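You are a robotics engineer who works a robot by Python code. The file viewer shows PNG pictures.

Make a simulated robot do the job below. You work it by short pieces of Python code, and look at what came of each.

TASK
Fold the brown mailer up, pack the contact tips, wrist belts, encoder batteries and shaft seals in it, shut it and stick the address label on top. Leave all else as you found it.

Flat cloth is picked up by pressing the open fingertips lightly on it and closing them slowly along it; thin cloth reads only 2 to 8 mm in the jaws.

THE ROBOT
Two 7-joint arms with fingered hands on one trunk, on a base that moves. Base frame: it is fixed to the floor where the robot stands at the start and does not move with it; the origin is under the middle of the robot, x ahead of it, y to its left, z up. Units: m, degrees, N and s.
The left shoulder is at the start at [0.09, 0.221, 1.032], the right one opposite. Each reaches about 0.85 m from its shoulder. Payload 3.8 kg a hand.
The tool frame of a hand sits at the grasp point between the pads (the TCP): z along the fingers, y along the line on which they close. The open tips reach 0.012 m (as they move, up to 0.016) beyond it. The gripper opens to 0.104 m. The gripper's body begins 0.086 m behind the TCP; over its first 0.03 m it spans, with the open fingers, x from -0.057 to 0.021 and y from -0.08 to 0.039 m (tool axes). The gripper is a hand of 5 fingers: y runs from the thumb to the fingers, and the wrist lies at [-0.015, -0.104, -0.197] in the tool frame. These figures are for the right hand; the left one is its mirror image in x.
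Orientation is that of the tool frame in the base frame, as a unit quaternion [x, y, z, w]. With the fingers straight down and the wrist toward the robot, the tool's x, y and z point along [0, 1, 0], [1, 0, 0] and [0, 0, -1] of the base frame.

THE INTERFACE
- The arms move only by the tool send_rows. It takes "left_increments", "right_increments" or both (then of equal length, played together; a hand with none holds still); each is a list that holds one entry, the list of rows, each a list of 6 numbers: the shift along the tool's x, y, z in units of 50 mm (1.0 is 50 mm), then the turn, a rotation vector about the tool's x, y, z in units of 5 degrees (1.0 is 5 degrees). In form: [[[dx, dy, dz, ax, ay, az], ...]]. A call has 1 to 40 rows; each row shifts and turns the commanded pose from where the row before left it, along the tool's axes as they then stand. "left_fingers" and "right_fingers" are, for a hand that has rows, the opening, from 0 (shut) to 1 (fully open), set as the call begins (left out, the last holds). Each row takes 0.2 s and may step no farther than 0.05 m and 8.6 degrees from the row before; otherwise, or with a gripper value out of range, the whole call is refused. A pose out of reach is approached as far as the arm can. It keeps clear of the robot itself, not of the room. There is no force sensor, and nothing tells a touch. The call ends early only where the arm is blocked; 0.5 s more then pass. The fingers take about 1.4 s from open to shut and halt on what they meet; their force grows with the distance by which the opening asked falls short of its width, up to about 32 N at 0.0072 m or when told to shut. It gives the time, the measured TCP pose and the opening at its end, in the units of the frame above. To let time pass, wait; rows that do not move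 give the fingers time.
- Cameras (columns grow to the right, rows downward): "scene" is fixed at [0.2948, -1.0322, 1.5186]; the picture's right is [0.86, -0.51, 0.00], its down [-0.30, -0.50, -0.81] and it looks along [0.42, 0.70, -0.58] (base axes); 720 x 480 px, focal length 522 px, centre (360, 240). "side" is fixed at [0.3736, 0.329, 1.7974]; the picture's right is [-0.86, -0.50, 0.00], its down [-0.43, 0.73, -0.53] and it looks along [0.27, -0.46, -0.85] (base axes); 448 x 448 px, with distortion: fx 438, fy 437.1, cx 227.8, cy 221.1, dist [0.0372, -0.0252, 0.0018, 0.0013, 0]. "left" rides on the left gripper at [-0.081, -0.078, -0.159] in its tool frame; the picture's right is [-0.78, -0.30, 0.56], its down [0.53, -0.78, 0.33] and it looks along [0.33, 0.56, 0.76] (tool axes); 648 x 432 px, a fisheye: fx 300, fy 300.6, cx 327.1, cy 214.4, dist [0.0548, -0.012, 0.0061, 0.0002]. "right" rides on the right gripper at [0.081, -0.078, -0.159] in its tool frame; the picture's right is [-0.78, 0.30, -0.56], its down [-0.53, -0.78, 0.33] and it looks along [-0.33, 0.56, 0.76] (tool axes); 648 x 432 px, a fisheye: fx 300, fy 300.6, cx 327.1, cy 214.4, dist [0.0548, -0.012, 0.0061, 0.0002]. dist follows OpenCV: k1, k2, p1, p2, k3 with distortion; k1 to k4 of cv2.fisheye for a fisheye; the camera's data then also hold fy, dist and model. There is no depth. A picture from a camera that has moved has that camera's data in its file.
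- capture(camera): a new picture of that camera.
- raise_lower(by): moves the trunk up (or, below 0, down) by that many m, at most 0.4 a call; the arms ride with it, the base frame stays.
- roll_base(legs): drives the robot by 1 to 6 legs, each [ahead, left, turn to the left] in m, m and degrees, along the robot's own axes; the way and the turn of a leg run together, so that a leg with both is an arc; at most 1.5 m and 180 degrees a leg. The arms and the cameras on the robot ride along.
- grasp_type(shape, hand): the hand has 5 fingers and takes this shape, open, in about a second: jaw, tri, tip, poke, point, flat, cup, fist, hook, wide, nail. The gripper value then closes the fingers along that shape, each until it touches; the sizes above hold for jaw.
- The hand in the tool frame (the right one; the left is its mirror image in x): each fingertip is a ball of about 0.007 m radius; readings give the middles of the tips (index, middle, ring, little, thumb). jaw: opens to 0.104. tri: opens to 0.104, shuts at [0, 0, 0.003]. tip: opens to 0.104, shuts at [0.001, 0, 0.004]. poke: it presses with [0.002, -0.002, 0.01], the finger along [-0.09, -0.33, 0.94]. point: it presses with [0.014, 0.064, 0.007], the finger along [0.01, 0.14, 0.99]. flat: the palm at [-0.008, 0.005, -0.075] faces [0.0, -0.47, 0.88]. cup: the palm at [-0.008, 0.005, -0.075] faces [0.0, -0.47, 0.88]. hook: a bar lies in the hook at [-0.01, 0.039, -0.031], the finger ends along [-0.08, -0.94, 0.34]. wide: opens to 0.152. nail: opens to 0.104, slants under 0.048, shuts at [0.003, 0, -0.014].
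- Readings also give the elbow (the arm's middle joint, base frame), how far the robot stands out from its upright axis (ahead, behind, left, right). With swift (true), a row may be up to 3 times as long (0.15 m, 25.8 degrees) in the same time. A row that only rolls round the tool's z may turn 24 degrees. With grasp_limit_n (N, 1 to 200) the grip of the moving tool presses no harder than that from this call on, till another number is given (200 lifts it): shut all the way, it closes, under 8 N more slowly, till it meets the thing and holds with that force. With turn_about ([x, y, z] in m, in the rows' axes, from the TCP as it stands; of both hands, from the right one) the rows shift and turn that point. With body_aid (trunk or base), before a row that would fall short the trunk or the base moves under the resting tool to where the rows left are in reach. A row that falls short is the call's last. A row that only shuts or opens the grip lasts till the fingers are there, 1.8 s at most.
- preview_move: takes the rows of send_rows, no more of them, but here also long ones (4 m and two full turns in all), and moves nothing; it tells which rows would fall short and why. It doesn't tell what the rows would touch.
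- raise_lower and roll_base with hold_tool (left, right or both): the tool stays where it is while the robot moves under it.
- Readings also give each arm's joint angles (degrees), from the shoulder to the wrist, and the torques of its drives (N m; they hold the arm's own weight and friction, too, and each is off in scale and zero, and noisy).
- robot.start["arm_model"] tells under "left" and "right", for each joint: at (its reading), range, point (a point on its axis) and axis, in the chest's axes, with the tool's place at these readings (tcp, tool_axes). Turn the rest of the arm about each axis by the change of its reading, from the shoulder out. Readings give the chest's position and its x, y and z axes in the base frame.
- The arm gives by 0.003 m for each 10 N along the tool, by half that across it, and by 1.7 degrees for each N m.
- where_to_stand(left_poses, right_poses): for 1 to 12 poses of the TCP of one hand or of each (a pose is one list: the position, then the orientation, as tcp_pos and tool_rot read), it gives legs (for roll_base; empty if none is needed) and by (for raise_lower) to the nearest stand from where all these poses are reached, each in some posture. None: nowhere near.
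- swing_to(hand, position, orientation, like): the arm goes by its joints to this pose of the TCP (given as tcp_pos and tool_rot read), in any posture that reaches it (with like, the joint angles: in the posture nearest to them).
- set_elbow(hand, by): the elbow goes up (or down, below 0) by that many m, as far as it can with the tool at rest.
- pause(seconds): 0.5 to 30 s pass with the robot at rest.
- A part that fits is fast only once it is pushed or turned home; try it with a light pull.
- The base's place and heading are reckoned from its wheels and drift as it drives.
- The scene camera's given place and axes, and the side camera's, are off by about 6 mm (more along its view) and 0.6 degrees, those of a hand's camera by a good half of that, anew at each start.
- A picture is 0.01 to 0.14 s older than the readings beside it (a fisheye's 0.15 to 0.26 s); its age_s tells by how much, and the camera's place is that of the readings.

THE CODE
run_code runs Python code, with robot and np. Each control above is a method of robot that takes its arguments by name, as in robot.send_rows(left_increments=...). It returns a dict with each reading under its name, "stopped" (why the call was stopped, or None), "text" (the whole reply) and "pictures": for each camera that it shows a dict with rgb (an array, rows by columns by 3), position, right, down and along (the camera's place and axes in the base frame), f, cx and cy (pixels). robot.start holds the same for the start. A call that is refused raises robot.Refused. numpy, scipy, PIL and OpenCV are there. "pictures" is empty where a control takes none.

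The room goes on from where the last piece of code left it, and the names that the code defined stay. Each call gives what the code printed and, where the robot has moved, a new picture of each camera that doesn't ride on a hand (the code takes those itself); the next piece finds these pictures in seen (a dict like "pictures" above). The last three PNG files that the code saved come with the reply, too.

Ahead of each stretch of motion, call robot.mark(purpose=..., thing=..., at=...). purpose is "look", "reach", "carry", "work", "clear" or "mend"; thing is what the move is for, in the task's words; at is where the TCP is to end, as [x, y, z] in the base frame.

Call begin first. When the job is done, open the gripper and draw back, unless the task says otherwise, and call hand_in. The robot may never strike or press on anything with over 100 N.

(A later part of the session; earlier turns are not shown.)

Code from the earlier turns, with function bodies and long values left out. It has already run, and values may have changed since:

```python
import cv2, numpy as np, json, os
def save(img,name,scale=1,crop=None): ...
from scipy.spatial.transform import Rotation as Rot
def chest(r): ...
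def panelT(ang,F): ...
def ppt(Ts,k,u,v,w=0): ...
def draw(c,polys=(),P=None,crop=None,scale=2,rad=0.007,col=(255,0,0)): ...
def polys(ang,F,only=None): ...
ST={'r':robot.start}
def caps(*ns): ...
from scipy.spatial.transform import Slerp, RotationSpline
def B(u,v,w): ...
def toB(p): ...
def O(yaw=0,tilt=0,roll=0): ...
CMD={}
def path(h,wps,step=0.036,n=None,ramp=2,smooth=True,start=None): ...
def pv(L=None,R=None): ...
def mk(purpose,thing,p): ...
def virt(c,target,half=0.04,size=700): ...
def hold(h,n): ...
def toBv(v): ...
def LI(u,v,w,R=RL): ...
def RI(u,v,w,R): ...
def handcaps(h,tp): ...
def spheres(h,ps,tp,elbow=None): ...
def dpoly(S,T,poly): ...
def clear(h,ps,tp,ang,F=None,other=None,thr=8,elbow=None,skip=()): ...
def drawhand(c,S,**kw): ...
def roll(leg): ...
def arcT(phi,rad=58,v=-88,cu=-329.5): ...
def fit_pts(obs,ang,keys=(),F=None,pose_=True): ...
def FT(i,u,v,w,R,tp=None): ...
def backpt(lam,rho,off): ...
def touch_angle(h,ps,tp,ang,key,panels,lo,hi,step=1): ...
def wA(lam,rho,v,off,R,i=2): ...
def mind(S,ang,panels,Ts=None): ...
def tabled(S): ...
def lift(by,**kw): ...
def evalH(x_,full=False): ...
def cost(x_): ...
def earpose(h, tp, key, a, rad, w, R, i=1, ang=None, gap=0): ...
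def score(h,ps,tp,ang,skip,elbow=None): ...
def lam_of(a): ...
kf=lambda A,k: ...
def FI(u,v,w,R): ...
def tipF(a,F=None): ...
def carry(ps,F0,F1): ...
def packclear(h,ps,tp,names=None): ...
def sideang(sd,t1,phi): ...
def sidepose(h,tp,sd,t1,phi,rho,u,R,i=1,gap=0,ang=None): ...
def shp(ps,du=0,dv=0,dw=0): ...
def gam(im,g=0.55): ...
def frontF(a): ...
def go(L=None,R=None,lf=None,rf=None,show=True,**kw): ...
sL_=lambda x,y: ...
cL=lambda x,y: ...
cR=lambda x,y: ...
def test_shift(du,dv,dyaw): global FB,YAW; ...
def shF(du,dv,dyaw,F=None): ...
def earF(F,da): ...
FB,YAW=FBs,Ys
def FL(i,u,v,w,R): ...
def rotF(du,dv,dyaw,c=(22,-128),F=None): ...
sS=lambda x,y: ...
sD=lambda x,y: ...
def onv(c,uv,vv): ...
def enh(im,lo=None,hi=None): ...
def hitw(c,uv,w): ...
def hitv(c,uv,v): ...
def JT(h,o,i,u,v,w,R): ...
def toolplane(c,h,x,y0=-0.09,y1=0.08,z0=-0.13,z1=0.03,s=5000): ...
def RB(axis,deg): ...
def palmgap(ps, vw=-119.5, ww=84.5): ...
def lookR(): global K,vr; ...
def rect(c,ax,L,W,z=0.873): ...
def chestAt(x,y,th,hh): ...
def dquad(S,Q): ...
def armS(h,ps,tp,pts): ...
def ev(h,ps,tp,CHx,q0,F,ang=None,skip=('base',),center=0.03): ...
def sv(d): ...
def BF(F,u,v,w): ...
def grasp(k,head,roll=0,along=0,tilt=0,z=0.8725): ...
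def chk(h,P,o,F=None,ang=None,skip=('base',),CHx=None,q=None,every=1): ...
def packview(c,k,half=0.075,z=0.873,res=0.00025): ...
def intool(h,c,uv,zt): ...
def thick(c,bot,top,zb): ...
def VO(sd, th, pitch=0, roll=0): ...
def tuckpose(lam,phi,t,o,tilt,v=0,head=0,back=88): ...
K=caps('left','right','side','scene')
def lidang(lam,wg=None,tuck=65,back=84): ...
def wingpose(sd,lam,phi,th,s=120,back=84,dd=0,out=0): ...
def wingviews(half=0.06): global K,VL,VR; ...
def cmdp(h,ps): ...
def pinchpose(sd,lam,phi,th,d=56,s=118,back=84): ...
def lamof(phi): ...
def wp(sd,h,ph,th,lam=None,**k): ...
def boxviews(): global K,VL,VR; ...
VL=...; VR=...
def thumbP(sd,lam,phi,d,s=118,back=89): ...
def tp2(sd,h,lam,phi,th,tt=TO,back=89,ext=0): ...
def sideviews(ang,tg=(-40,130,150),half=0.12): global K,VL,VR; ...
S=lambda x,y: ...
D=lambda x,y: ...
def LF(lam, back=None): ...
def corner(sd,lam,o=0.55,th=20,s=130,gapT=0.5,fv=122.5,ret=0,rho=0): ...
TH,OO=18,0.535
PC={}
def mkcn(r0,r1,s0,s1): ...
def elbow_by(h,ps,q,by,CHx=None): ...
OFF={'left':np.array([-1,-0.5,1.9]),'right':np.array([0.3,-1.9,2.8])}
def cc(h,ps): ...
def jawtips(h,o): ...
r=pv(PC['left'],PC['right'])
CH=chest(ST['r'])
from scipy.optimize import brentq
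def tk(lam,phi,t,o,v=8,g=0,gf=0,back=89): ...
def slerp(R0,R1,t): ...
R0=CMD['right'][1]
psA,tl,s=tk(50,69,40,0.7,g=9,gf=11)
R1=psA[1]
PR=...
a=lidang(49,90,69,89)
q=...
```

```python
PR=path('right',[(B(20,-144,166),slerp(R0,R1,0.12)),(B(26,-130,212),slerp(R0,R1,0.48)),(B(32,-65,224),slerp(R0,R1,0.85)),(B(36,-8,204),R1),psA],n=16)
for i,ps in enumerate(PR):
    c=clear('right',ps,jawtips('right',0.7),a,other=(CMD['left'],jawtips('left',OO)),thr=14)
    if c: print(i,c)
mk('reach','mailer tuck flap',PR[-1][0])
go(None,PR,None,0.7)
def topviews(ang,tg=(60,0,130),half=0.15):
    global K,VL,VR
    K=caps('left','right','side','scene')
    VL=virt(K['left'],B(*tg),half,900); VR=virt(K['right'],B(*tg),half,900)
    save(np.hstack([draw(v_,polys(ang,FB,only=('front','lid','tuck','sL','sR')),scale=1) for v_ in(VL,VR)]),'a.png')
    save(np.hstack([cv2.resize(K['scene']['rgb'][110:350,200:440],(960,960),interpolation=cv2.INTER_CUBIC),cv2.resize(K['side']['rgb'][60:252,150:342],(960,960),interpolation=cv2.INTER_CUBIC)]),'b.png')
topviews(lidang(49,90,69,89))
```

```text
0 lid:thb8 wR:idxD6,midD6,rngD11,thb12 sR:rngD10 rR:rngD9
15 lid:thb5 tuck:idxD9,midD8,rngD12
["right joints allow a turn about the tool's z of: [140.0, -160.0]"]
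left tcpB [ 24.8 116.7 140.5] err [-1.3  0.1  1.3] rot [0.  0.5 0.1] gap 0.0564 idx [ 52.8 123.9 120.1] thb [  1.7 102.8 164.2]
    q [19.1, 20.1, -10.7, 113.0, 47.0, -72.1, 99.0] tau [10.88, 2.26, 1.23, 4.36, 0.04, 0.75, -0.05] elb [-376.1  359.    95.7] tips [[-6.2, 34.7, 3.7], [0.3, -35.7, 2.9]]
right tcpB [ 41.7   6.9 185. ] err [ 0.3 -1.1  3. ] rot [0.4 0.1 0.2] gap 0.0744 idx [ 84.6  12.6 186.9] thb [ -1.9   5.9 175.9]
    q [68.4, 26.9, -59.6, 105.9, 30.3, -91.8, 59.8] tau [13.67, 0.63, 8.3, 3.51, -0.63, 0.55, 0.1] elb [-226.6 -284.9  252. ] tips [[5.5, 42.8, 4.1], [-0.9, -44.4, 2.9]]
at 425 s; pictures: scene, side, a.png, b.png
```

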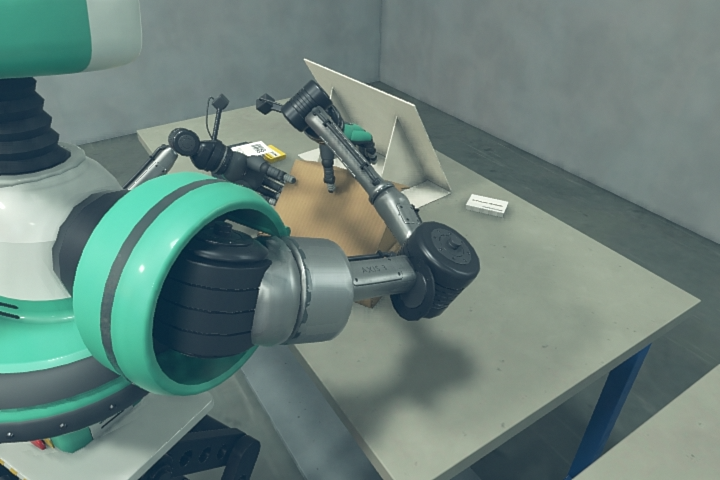

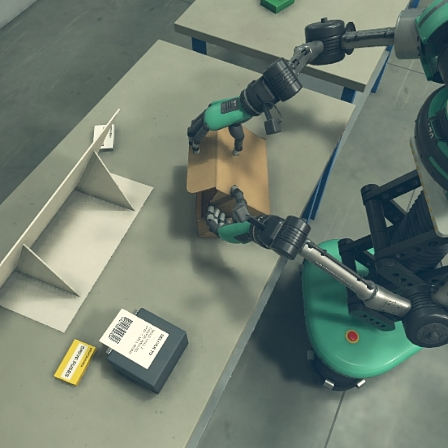

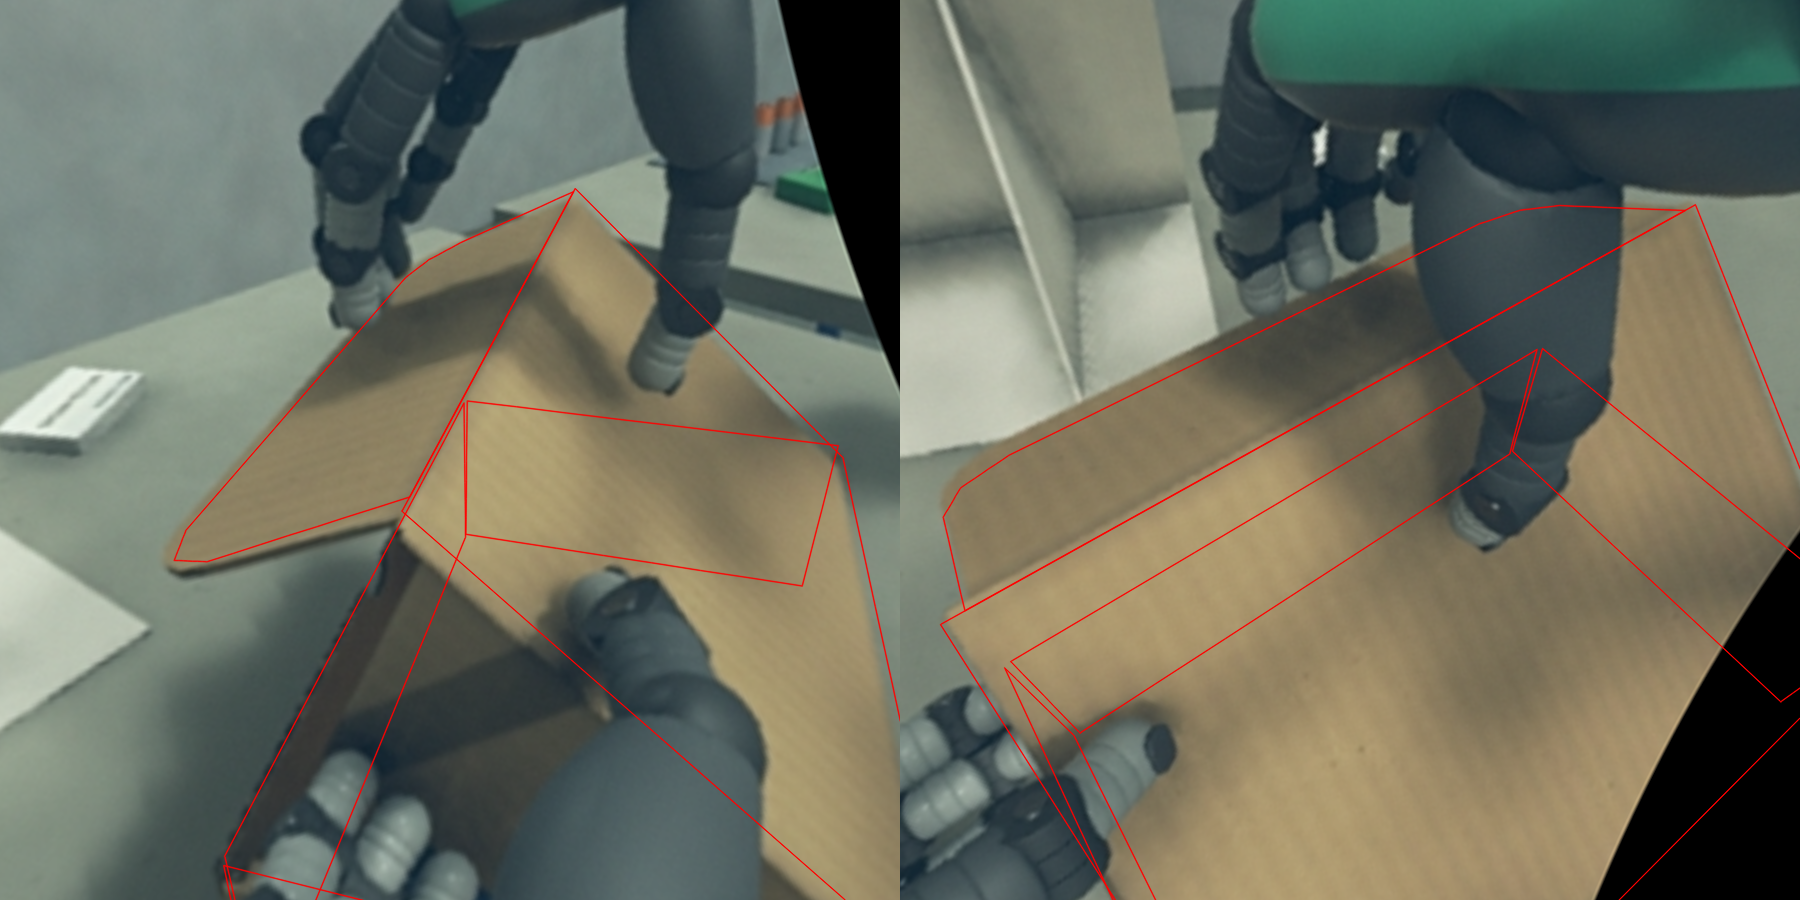

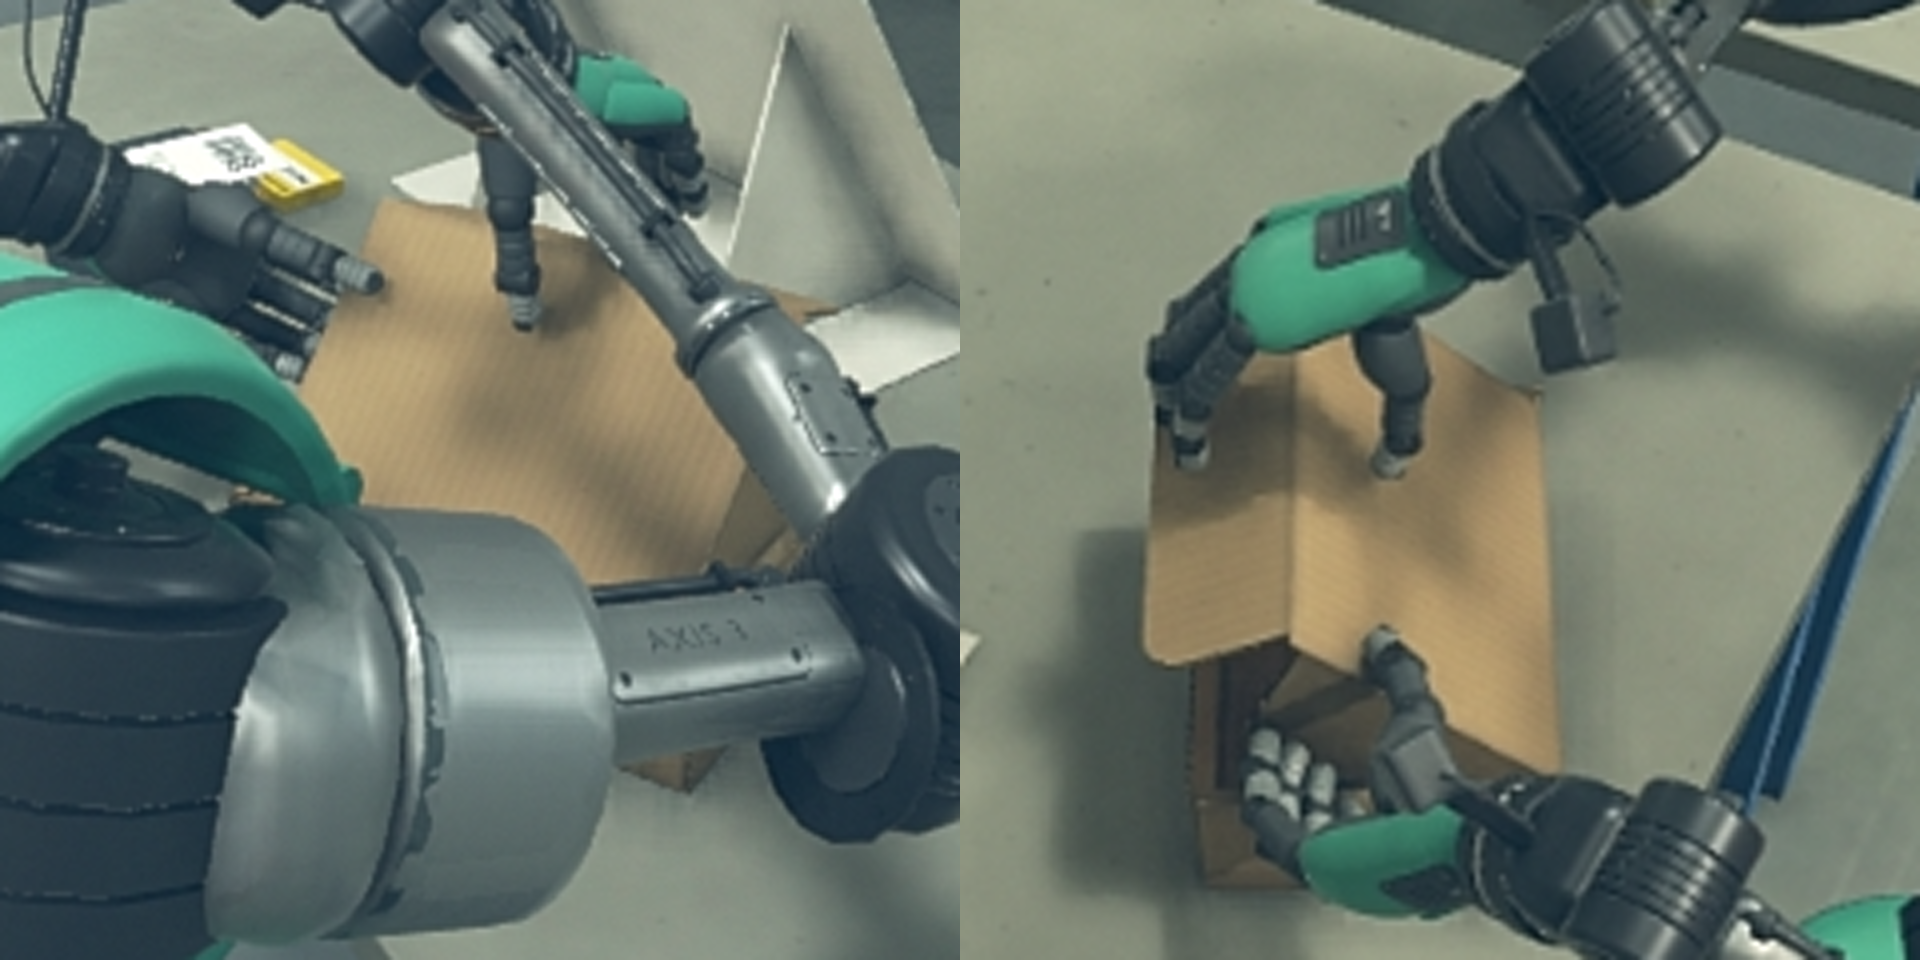

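```python
CH=chest(ST['r'])
OFF['right']=np.array([0.3,-1.1,3.0]); OFF['left']=np.array([-1,0,1.5])
PR=path('right',[cc('right',tk(50,69,40,0.7,g=1.5,gf=4)[0]),cc('right',tk(56,69,40,0.7,g=1,gf=2)[0])],n=7)
RL0=CMD['left'][1]; RL1=VO(1,35); psL=cc('left',JT('left',OO,1,-95,3,57,RL1)); print(toB(psL[0]))
PL=path('left',[(B(18,150,150),slerp(RL0,RL1,0.1)),(B(-45,178,135),slerp(RL0,RL1,0.45)),(B(-130,140,92),slerp(RL0,RL1,0.85)),(B(-152,50,69),RL1),(psL[0]-FB[:3,0]*0.012,RL1),psL],n=18)
a=lidang(56,90,69,89); q=ST['r']['left_joint angles']
for i,ps in enumerate(PL):
    d=ev('left',ps,jawtips('left',OO),CH,q,FB,a,center=0); q=d['q']
    print(i,toB(ps[0]),sv(d),toB(d['el']),clear('left',ps,jawtips('left',OO),a,other=(PR[-1],jawtips('right',0.7)),thr=12,elbow=d['el']))
pv([CMD['left']]*4+PL,PR);
```

```text
[-125.1  -13.3   66.5]
0 [ 25.5 126.  142.8] e0 q[19, 21, -9, 113, 48, -71, 97] mar31(j4) cl5 wL:midD elz0.96 [-380.5  364.6   95.1] wL:idxD6,midD5,rngD9 rL:rngD11
1 [ 22.8 143.2 148.6] e0 q[17, 22, -7, 115, 49, -70, 96] mar29(j4) cl20 lid:thb elz0.96 [-389.8  372.9   95.2] 
2 [  9.  155.  149.5] e0 q[11, 23, -5, 119, 48, -66, 94] mar24(j4) cl31 lid:thb elz0.95 [-415.2  379.1   90.5] 
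3 [ -9.1 163.8 146.2] e0 q[4, 24, -2, 124, 46, -61, 92] mar19(j4) cl41 lid:thb elz0.95 [-448.7  382.1   86.2] 
4 [-27.8 171.8 141. ] e0 q[-4, 24, 0, 129, 45, -55, 89] mar15(j4) cl49 lid:thb elz0.95 [-484.5  382.1   84.8] 
5 [-44.9 178.  135. ] e0 q[-11, 23, 2, 132, 43, -47, 86] mar12(j4) cl55 lid:thb elz0.95 [-518.7  379.3   86.7] 
6 [-64.5 178.4 126.7] e0 q[-18, 21, 2, 134, 41, -39, 81] mar9(j4) cl56 sL:rngD elz0.95 [-554.3  372.8   92. ] 
7 [-88.8 171.2 115.1] e0 q[-26, 20, 0, 136, 39, -29, 77] mar8(j4) cl47 sL:midD elz0.96 [-591.6  363.2  102.1] 
8 [-112.1  158.4  102.9] e0 q[-33, 18, -3, 136, 36, -19, 72] mar7(j4) cl34 sL:midD elz0.98 [-621.7  353.8  114.4] 
9 [-128.8  141.9   92.8] e0 q[-37, 17, -8, 134, 33, -9, 67] mar9(j4) cl21 sL:midD elz0.98 [-638.7  344.4  122.1] 
10 [-138.2  121.7   85.1] e0 q[-38, 14, -12, 133, 30, -4, 65] mar11(j4) cl15 back:midD elz0.98 [-645.7  330.1  122.6] 
11 [-145.1   97.6   77.7] e0 q[-38, 11, -16, 130, 27, 0, 62] mar13(j4) cl18 back:idxD elz0.98 [-649.3  312.3  121. ] 
12 [-149.7   72.1   71.9] e0 q[-38, 8, -20, 127, 24, 4, 59] mar17(j4) cl23 back:idxD elz0.98 [-650.   293.7  118.5] 
13 [-152.1   48.2   68.9] e0 q[-37, 4, -23, 124, 22, 7, 56] mar20(j4) cl25 back:midP elz0.98 [-648.6  276.   116. ] 
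14 [-151.4   20.6   67.5] e0 q[-36, 0, -26, 121, 20, 7, 54] mar22(j4) cl25 back:midP elz0.98 [-646.2  252.7  114.3] 
15 [-144.5   -5.3   66.6] e0 q[-35, -4, -28, 118, 18, 7, 52] mar18(j2) cl18 back:midP elz0.97 [-638.5  229.4  111.3] 
16 [-134.1  -14.1   66.5] e0 q[-33, -6, -28, 116, 18, 6, 51] mar16(j2) cl7 back:midP elz0.97 [-629.6  219.   107.3] back:idxD8,midP8,midD8,rngD10 lid:idxD10
17 [-125.1  -13.3   66.5] e0 q[-31, -7, -28, 115, 18, 5, 51] mar16(j2) cl-1 back:midP elz0.97 [-622.6  216.8  103.6] back:idxP5,idxD-1,midP-1,midD-1,rngP7,rngD1,litD11 lid:idxP6,idxD3
left hand would fall short: row 18 (row 18: the arm would meet the robot's body; short by 0.003 m and 0.0 degrees; the last pose is in reach with the trunk moved by -0.05 m; with body_aid the robot looks for a place from which the rows are in reach)
left fingertips at the last pose, as now bent (base frame): [[0.605, -0.311, 0.936], [0.605, -0.311, 0.919], [0.602, -0.31, 0.903], [0.592, -0.303, 0.888], [0.576, -0.376, 0.931]]
right fingertips at the last pose, as now bent (base frame): [[0.76, -0.209, 1.02], [0.769, -0.223, 1.02], [0.776, -0.238, 1.023], [0.784, -0.252, 1.036], [0.687, -0.258, 1.012]]
at 425 s; pictures: scene, side
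```

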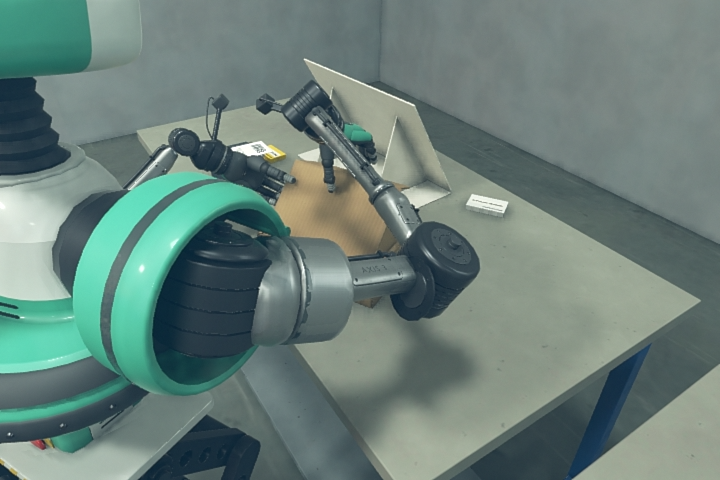

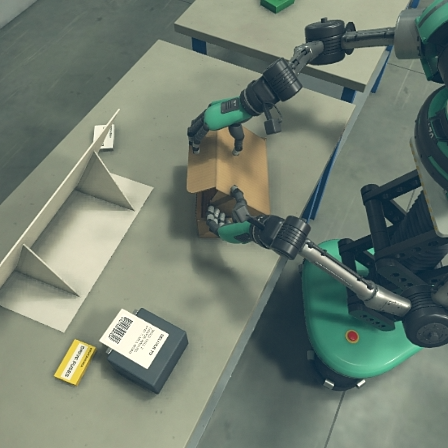

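```python
for th,o in((0,0.7),(5,0.7),(10,0.7),(0,1.0),(5,1.0)):
    R=VO(1,th); S,Nn=spheres('left',(B(0,0,0),R),jawtips('left',o)); Sb=toB(S[:,:3]); f=Sb[:,0]+S[:,3]*1000; i=f.argmax()
    print(th,o,Nn[i],Sb[i],f[i].round(1),{n:round(f[Nn==n].max(),1) for n in dict.fromkeys(Nn)})
```

```text
0 0.7 midP [63.  34.9 -8.6] 72.0 {np.str_('idxP'): np.float64(64.3), np.str_('idxD'): np.float64(62.8), np.str_('palm'): np.float64(45.5), np.str_('midP'): np.float64(72.0), np.str_('midD'): np.float64(70.5), np.str_('rngP'): np.float64(65.0), np.str_('rngD'): np.float64(63.5), np.str_('litP'): np.float64(51.2), np.str_('litD'): np.float64(50.4), np.str_('thbB'): np.float64(-21.5), np.str_('thb'): np.float64(-31.5), np.str_('wl'): np.float64(-24.0), np.str_('wr'): np.float64(-54.0), np.str_('cam'): np.float64(-62.0), np.str_('cama'): np.float64(-72.0)}
5 0.7 midP [59.8 40.2 -8.6] 68.8 {np.str_('idxP'): np.float64(61.0), np.str_('idxD'): np.float64(59.5), np.str_('palm'): np.float64(38.6), np.str_('midP'): np.float64(68.8), np.str_('midD'): np.float64(67.3), np.str_('rngP'): np.float64(61.4), np.str_('rngD'): np.float64(59.9), np.str_('litP'): np.float64(46.7), np.str_('litD'): np.float64(48.8), np.str_('thbB'): np.float64(-29.7), np.str_('thb'): np.float64(-36.0), np.str_('wl'): np.float64(-36.3), np.str_('wr'): np.float64(-70.8), np.str_('cam'): np.float64(-76.4), np.str_('cama'): np.float64(-86.1)}
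10 0.7 midP [56.  45.3 -8.6] 65.0 {np.str_('idxP'): np.float64(57.3), np.str_('idxD'): np.float64(55.8), np.str_('palm'): np.float64(31.5), np.str_('midP'): np.float64(65.0), np.str_('midD'): np.float64(63.5), np.str_('rngP'): np.float64(57.4), np.str_('rngD'): np.float64(55.9), np.str_('litP'): np.float64(42.0), np.str_('litD'): np.float64(46.9), np.str_('thbB'): np.float64(-34.1), np.str_('thb'): np.float64(-35.3), np.str_('wl'): np.float64(-48.0), np.str_('wr'): np.float64(-86.6), np.str_('cam'): np.float64(-90.1), np.str_('cama'): np.float64(-99.4)}
0 1.0 midP [68.  39.  -8.6] 77.0 {np.str_('idxP'): np.float64(67.9), np.str_('idxD'): np.float64(66.5), np.str_('palm'): np.float64(45.5), np.str_('midP'): np.float64(77.0), np.str_('midD'): np.float64(75.5), np.str_('rngP'): np.float64(67.9), np.str_('rngD'): np.float64(67.5), np.str_('litP'): np.float64(51.0), np.str_('litD'): np.float64(64.5), np.str_('thbB'): np.float64(-21.5), np.str_('thb'): np.float64(-38.1), np.str_('wl'): np.float64(-24.0), np.str_('wr'): np.float64(-54.0), np.str_('cam'): np.float64(-62.0), np.str_('cama'): np.float64(-72.0)}
5 1.0 midP [64.3 44.8 -8.6] 73.3 {np.str_('idxP'): np.float64(64.4), np.str_('idxD'): np.float64(66.5), np.str_('palm'): np.float64(38.6), np.str_('midP'): np.float64(73.3), np.str_('midD'): np.float64(71.8), np.str_('rngP'): np.float64(64.1), np.str_('rngD'): np.float64(67.3), np.str_('litP'): np.float64(46.5), np.str_('litD'): np.float64(62.6), np.str_('thbB'): np.float64(-29.9), np.str_('thb'): np.float64(-42.8), np.str_('wl'): np.float64(-36.3), np.str_('wr'): np.float64(-70.8), np.str_('cam'): np.float64(-76.4), np.str_('cama'): np.float64(-86.1)}
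at 425 s; pictures: none, as the robot has not moved
```

```python
RL1=VO(1,2); psL=cc('left',(B(-87.5-73,-24,78),RL1))
PL=path('left',[(B(18,150,152),slerp(RL0,RL1,0.1)),(B(-45,182,138),slerp(RL0,RL1,0.45)),(B(-150,150,98),slerp(RL0,RL1,0.85)),(B(-180,60,79),RL1),(psL[0]-FB[:3,0]*0.012,RL1),psL],n=18)
a=lidang(56,90,69,89); q=ST['r']['left_joint angles']
for i,ps in enumerate(PL):
    d=ev('left',ps,jawtips('left',1),CH,q,FB,a,center=0); q=d['q']
    print(i,toB(ps[0]),sv(d),toB(d['el']),clear('left',ps,jawtips('left',1),a,other=(PR[-1],jawtips('right',0.7)),thr=12,elbow=d['el']))
pv([CMD['left']]*4+PL,PR);
```

```text
0 [ 25.5 126.6 143.7] e0 q[19, 21, -9, 113, 49, -71, 96] mar31(j4) cl7 sL:rngD elz0.96 [-379.6  365.4   95.8] eFL:rngD11 sL:midD11,rngD7 rL:midD10,rngD8
1 [ 22.4 144.6 150.8] e0 q[17, 23, -6, 113, 53, -70, 93] mar30(j4) cl26 sL:rngD elz0.96 [-387.3  375.    96.9] 
2 [  6.4 156.5 151.1] e0 q[12, 24, -3, 116, 56, -66, 87] mar27(j4) cl36 sL:rngD elz0.96 [-411.7  383.    93.1] 
3 [-13.4 166.9 147.2] e0 q[5, 25, 1, 119, 61, -61, 80] mar24(j4) cl45 sL:rngD elz0.95 [-441.7  388.5   89.9] 
4 [-33.6 176.8 141.6] e0 q[-1, 25, 4, 121, 67, -57, 70] mar23(j4) cl52 sL:midD elz0.95 [-471.5  391.3   89. ] 
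5 [-52.9 184.4 135.4] e0 q[-7, 25, 7, 122, 74, -54, 60] mar22(j4) cl57 sL:midD elz0.95 [-498.1  390.7   89.4] 
6 [-79.  184.9 126.5] e0 q[-13, 23, 9, 124, 80, -51, 50] mar20(j4) cl54 sL:midD elz0.95 [-529.2  384.2   90.7] 
7 [-108.5  178.2  115.8] e0 q[-20, 20, 10, 126, 86, -49, 38] mar18(j4) cl44 sL:midD elz0.96 [-561.1  371.4   93.5] 
8 [-134.6  165.5  105.5] e0 q[-25, 17, 10, 126, 91, -48, 26] mar17(j4) cl29 sL:midD elz0.96 [-586.7  354.5   96.7] 
9 [-151.1  148.1   97.3] e0 q[-27, 14, 8, 126, 95, -49, 16] mar18(j4) cl12 sL:midD elz0.96 [-599.9  337.5   97.3] 
10 [-161.4  125.3   90.5] e0 q[-29, 11, 5, 126, 94, -48, 11] mar18(j4) cl7 back:midD elz0.96 [-607.8  323.3   97.6] back:idxD11,midD8,rngD9 eBL:midD9,rngD10 lid:midD11 sL:midD9,rngD11
11 [-170.4   98.8   84.3] e0 q[-30, 8, 1, 125, 94, -46, 6] mar18(j4) cl11 back:midD elz0.96 [-613.5  308.3   97.6] back:midD12
12 [-177.5   71.6   80. ] e0 q[-30, 6, -2, 125, 93, -45, 1] mar19(j4) cl14 back:midP elz0.96 [-616.6  294.1   97.3] 
13 [-182.5   44.8   78.3] e0 q[-30, 4, -6, 124, 90, -43, -1] mar19(j4) cl19 back:midP elz0.96 [-618.5  281.9   97.2] 
14 [-184.4   12.5   77.2] e0 q[-30, 2, -11, 123, 86, -40, -1] mar20(j4) cl21 back:midP elz0.96 [-617.3  268.4   96. ] 
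15 [-179.1  -15.1   76.6] e0 q[-28, 0, -15, 121, 82, -38, 0] mar22(j2) cl15 back:midP elz0.95 [-609.1  255.7   91.9] 
16 [-169.2  -24.7   76.5] e0 q[-26, -1, -16, 119, 80, -38, 1] mar21(j2) cl6 back:midP elz0.95 [-598.7  249.9   87.2] back:midP6,midD8 lid:midP11
17 [-159.5  -24.    76.5] e0 q[-24, -2, -16, 118, 80, -38, 2] mar21(j2) cl-3 back:midP elz0.95 [-589.6  249.    83.3] back:idxP6,idxD5,midP-4,midD-2,rngP6,rngD5,litD9 lid:idxP6,idxD6,midP4,midD6
every row is in reach
at 425 s; pictures: scene, side
```

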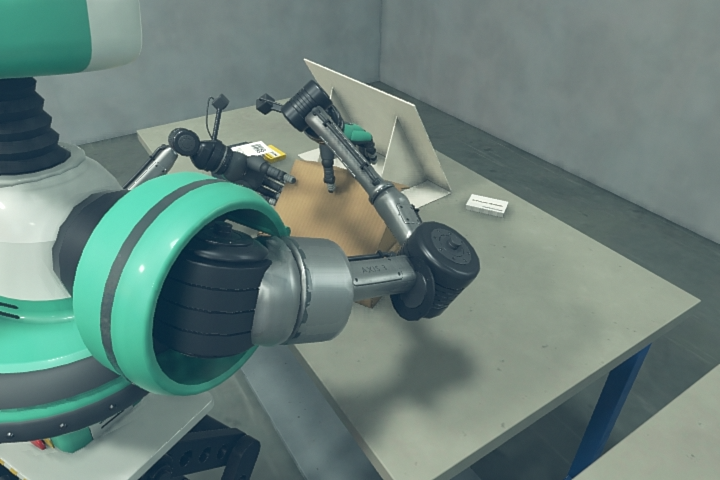

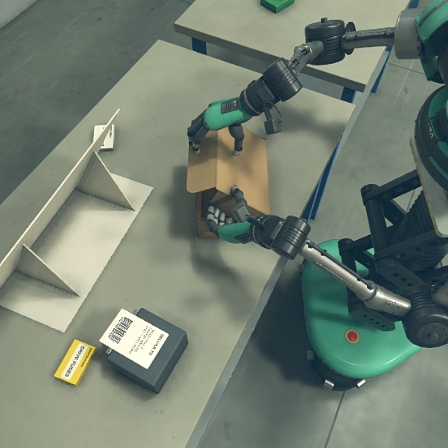

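```python
PL1=path('left',[(B(20,146,151),slerp(RL0,RL1,0.09)),(B(0,165,150),slerp(RL0,RL1,0.22))],n=5)
mk('work','mailer lid',PR[-1][0])
go([CMD['left']]*5+PL1,PR)
topviews(lidang(56,90,69,89))
```

```text
["left joints allow a turn about the tool's z of: [220.0, -120.0]", "right joints allow a turn about the tool's z of: [130.0, -150.0]"]
left tcpB [ -2.5 164.1 151.7] err [-2.5 -0.9  1.7] rot [0.1 0.4 0.1] gap 0.0547 idx [ 29.1 169.3 136.4] thb [-29.7 152.4 171.2]
    q [9.0, 24.6, -0.8, 118.0, 58.5, -64.8, 84.2] tau [9.16, 4.52, 1.73, 5.05, 0.18, 0.79, -0.11] elb [-422.5  387.2   90.7] tips [[-6.2, 34.7, 3.7], [0.1, -35.3, 2.9]]
right tcpB [ 44.5   8.2 159.1] err [-1.3 -0.9  4.1] rot [0.2 0.  0.3] gap 0.0705 idx [ 86.3  15.  159.2] thb [  3.    7.8 152.5]
    q [66.6, 26.2, -60.4, 103.2, 30.1, -89.8, 59.2] tau [13.96, 0.74, 8.02, 3.21, -0.7, 0.47, 0.11] elb [-228.6 -281.8  239.9] tips [[6.5, 41.6, 4.1], [-0.2, -42.0, 2.5]]
at 428 s; pictures: scene, side, a.png, b.png
```

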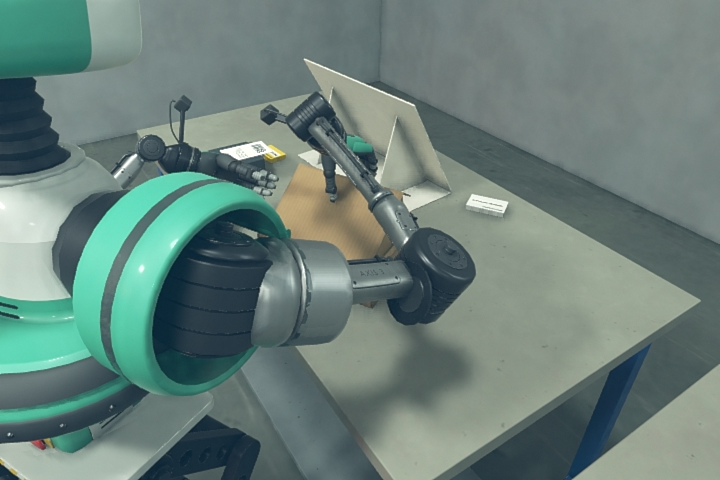

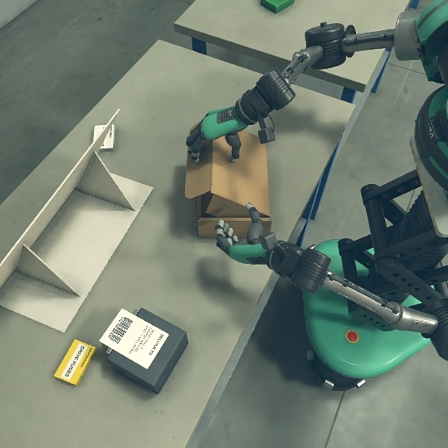

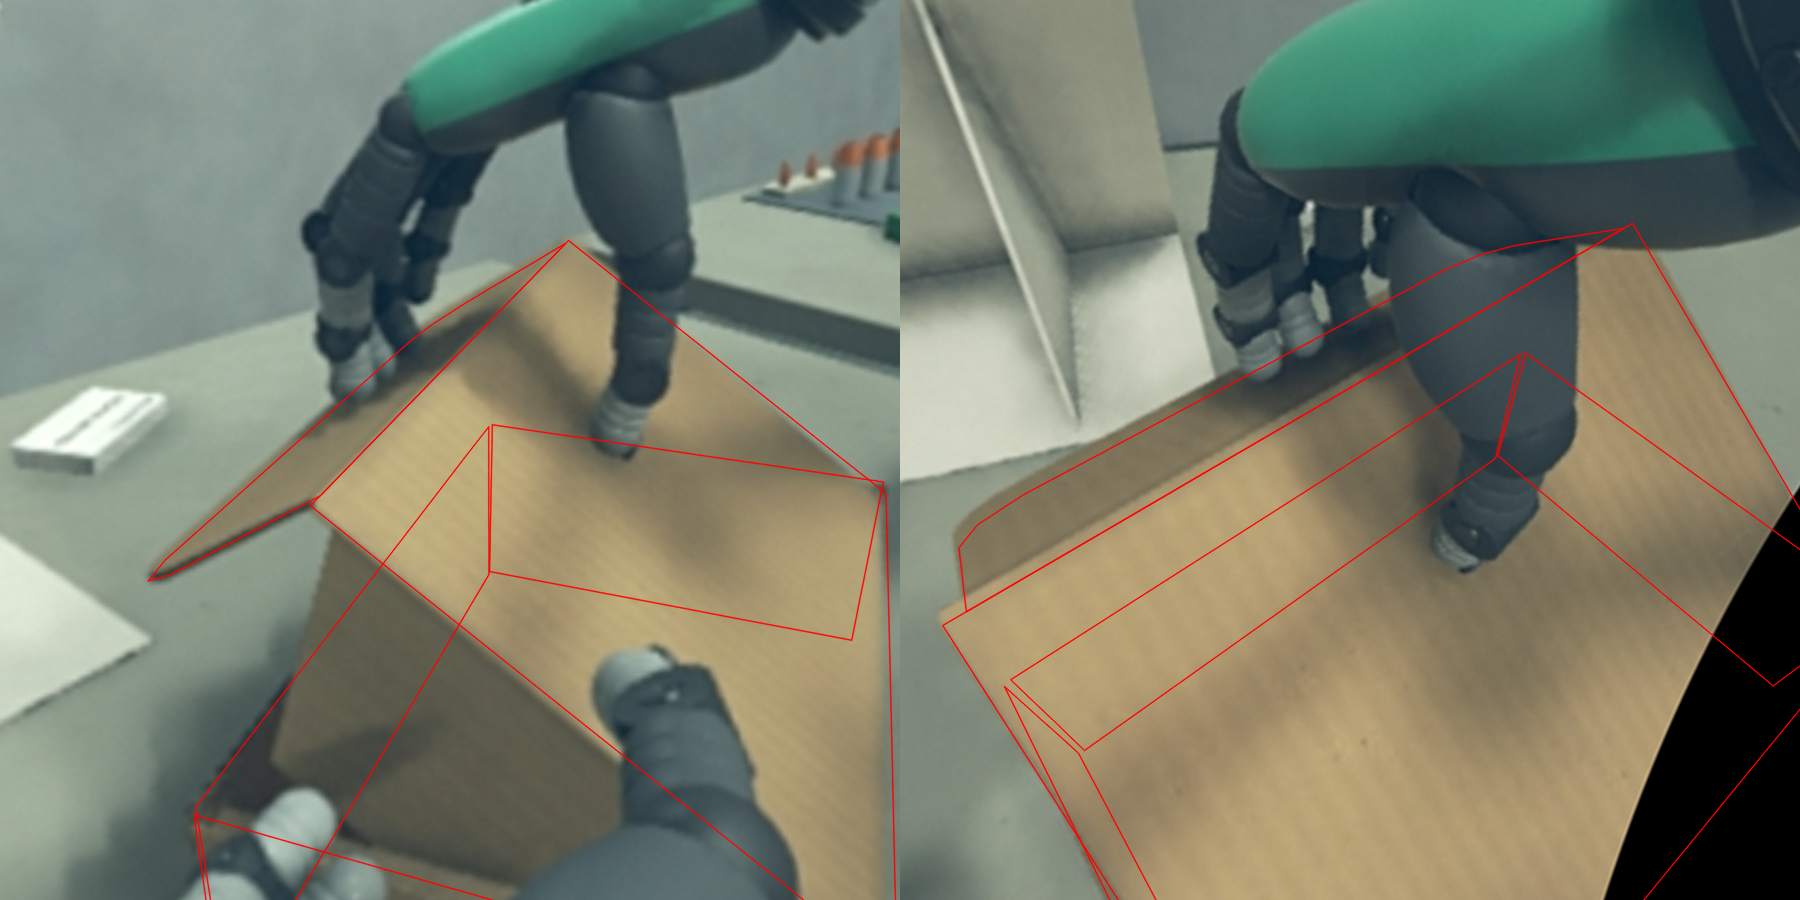

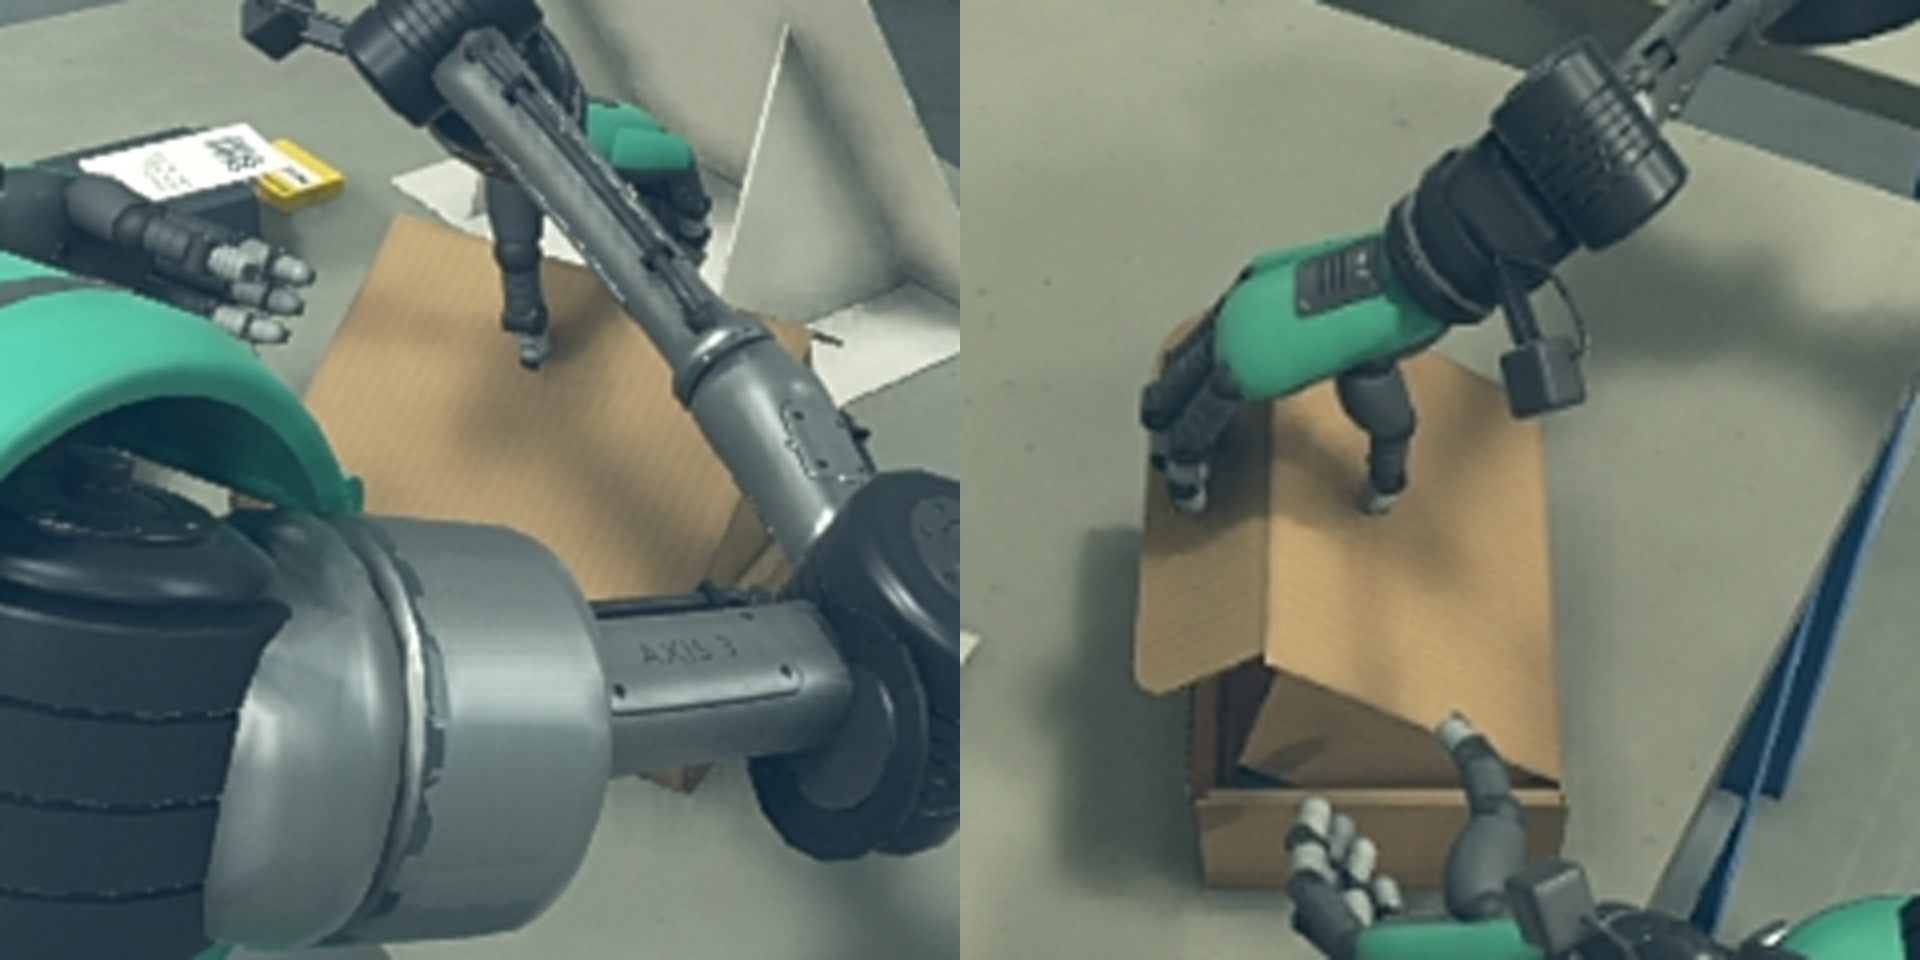

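```python
psL=cc('left',(B(-87.5-74,-24,78),RL1))
PL=path('left',[(B(-60,185,132),slerp(RL0,RL1,0.5)),(B(-158,152,98),slerp(RL0,RL1,0.87)),(B(-182,60,79),RL1),(psL[0]-FB[:3,0]*0.013,RL1),psL],n=15)
for i,ps in enumerate(PL):
    c=clear('left',ps,jawtips('left',1),a,other=(CMD['right'],jawtips('right',0.7)),thr=14)
    if c: print(i,c)
r=pv(PL,None)
if 'every' in r['text']:
    mk('reach','mailer back wall (to steady it)',PL[-1][0])
    go(PL,None,1.0)
    K=caps('left','right','side','scene')
    VL=virt(K['left'],B(-90,15,70),0.08,900); VR=virt(K['right'],B(60,0,130),0.15,900)
    save(np.hstack([draw(v_,polys(lidang(56,90,68,89),FB,only=('back','front','lid','tuck','sL','sR')),scale=1) for v_ in(VL,VR)]),'a.png')
    save(np.hstack([cv2.resize(K['scene']['rgb'][110:350,200:440],(960,960),interpolation=cv2.INTER_CUBIC),cv2.resize(K['side']['rgb'][60:252,150:342],(960,960),interpolation=cv2.INTER_CUBIC)]),'b.png')
```

```text
13 back:midP8,midD9 lid:midP12,midD14
14 back:idxP7,idxD6,midP-3,midD-1,rngP7,rngD6,litD10 lid:idxP7,idxD7,midP5,midD6
every row is in reach
["left joints allow a turn about the tool's z of: [0.0, 0.0]"]
left tcpB [-160.7  -25.6   79.1] err [-0.2 -1.6  2.6] rot [-0.2  0.3  0.3] gap 0.1041 idx [-101.5  -25.9   85.1] thb [-219.4  -30.2   79.3]
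    q [-19.3, 12.8, -24.2, 119.3, 84.8, -23.6, 7.2] tau [3.35, -1.44, -1.49, 6.18, 0.09, 0.0, -0.13] elb [-563.   318.6   79.6] tips [[-6.3, 59.1, 2.7], [0.1, -58.9, 2.3]]
right tcpB [ 45.9   8.3 157.7] err [ 0.2 -0.8  2.7] rot [ 0.1 -0.   0.3] gap 0.0728 idx [ 89.2  14.4 157.7] thb [  3.1   8.1 150.4]
    q [66.7, 26.2, -60.3, 103.2, 30.1, -89.9, 59.2] tau [13.81, 0.64, 7.89, 3.54, -0.53, 0.57, 0.1] elb [-228.6 -281.8  239.9] tips [[5.8, 43.1, 4.3], [0.0, -43.4, 3.0]]
at 431 s; pictures: scene, side, a.png, b.png
```

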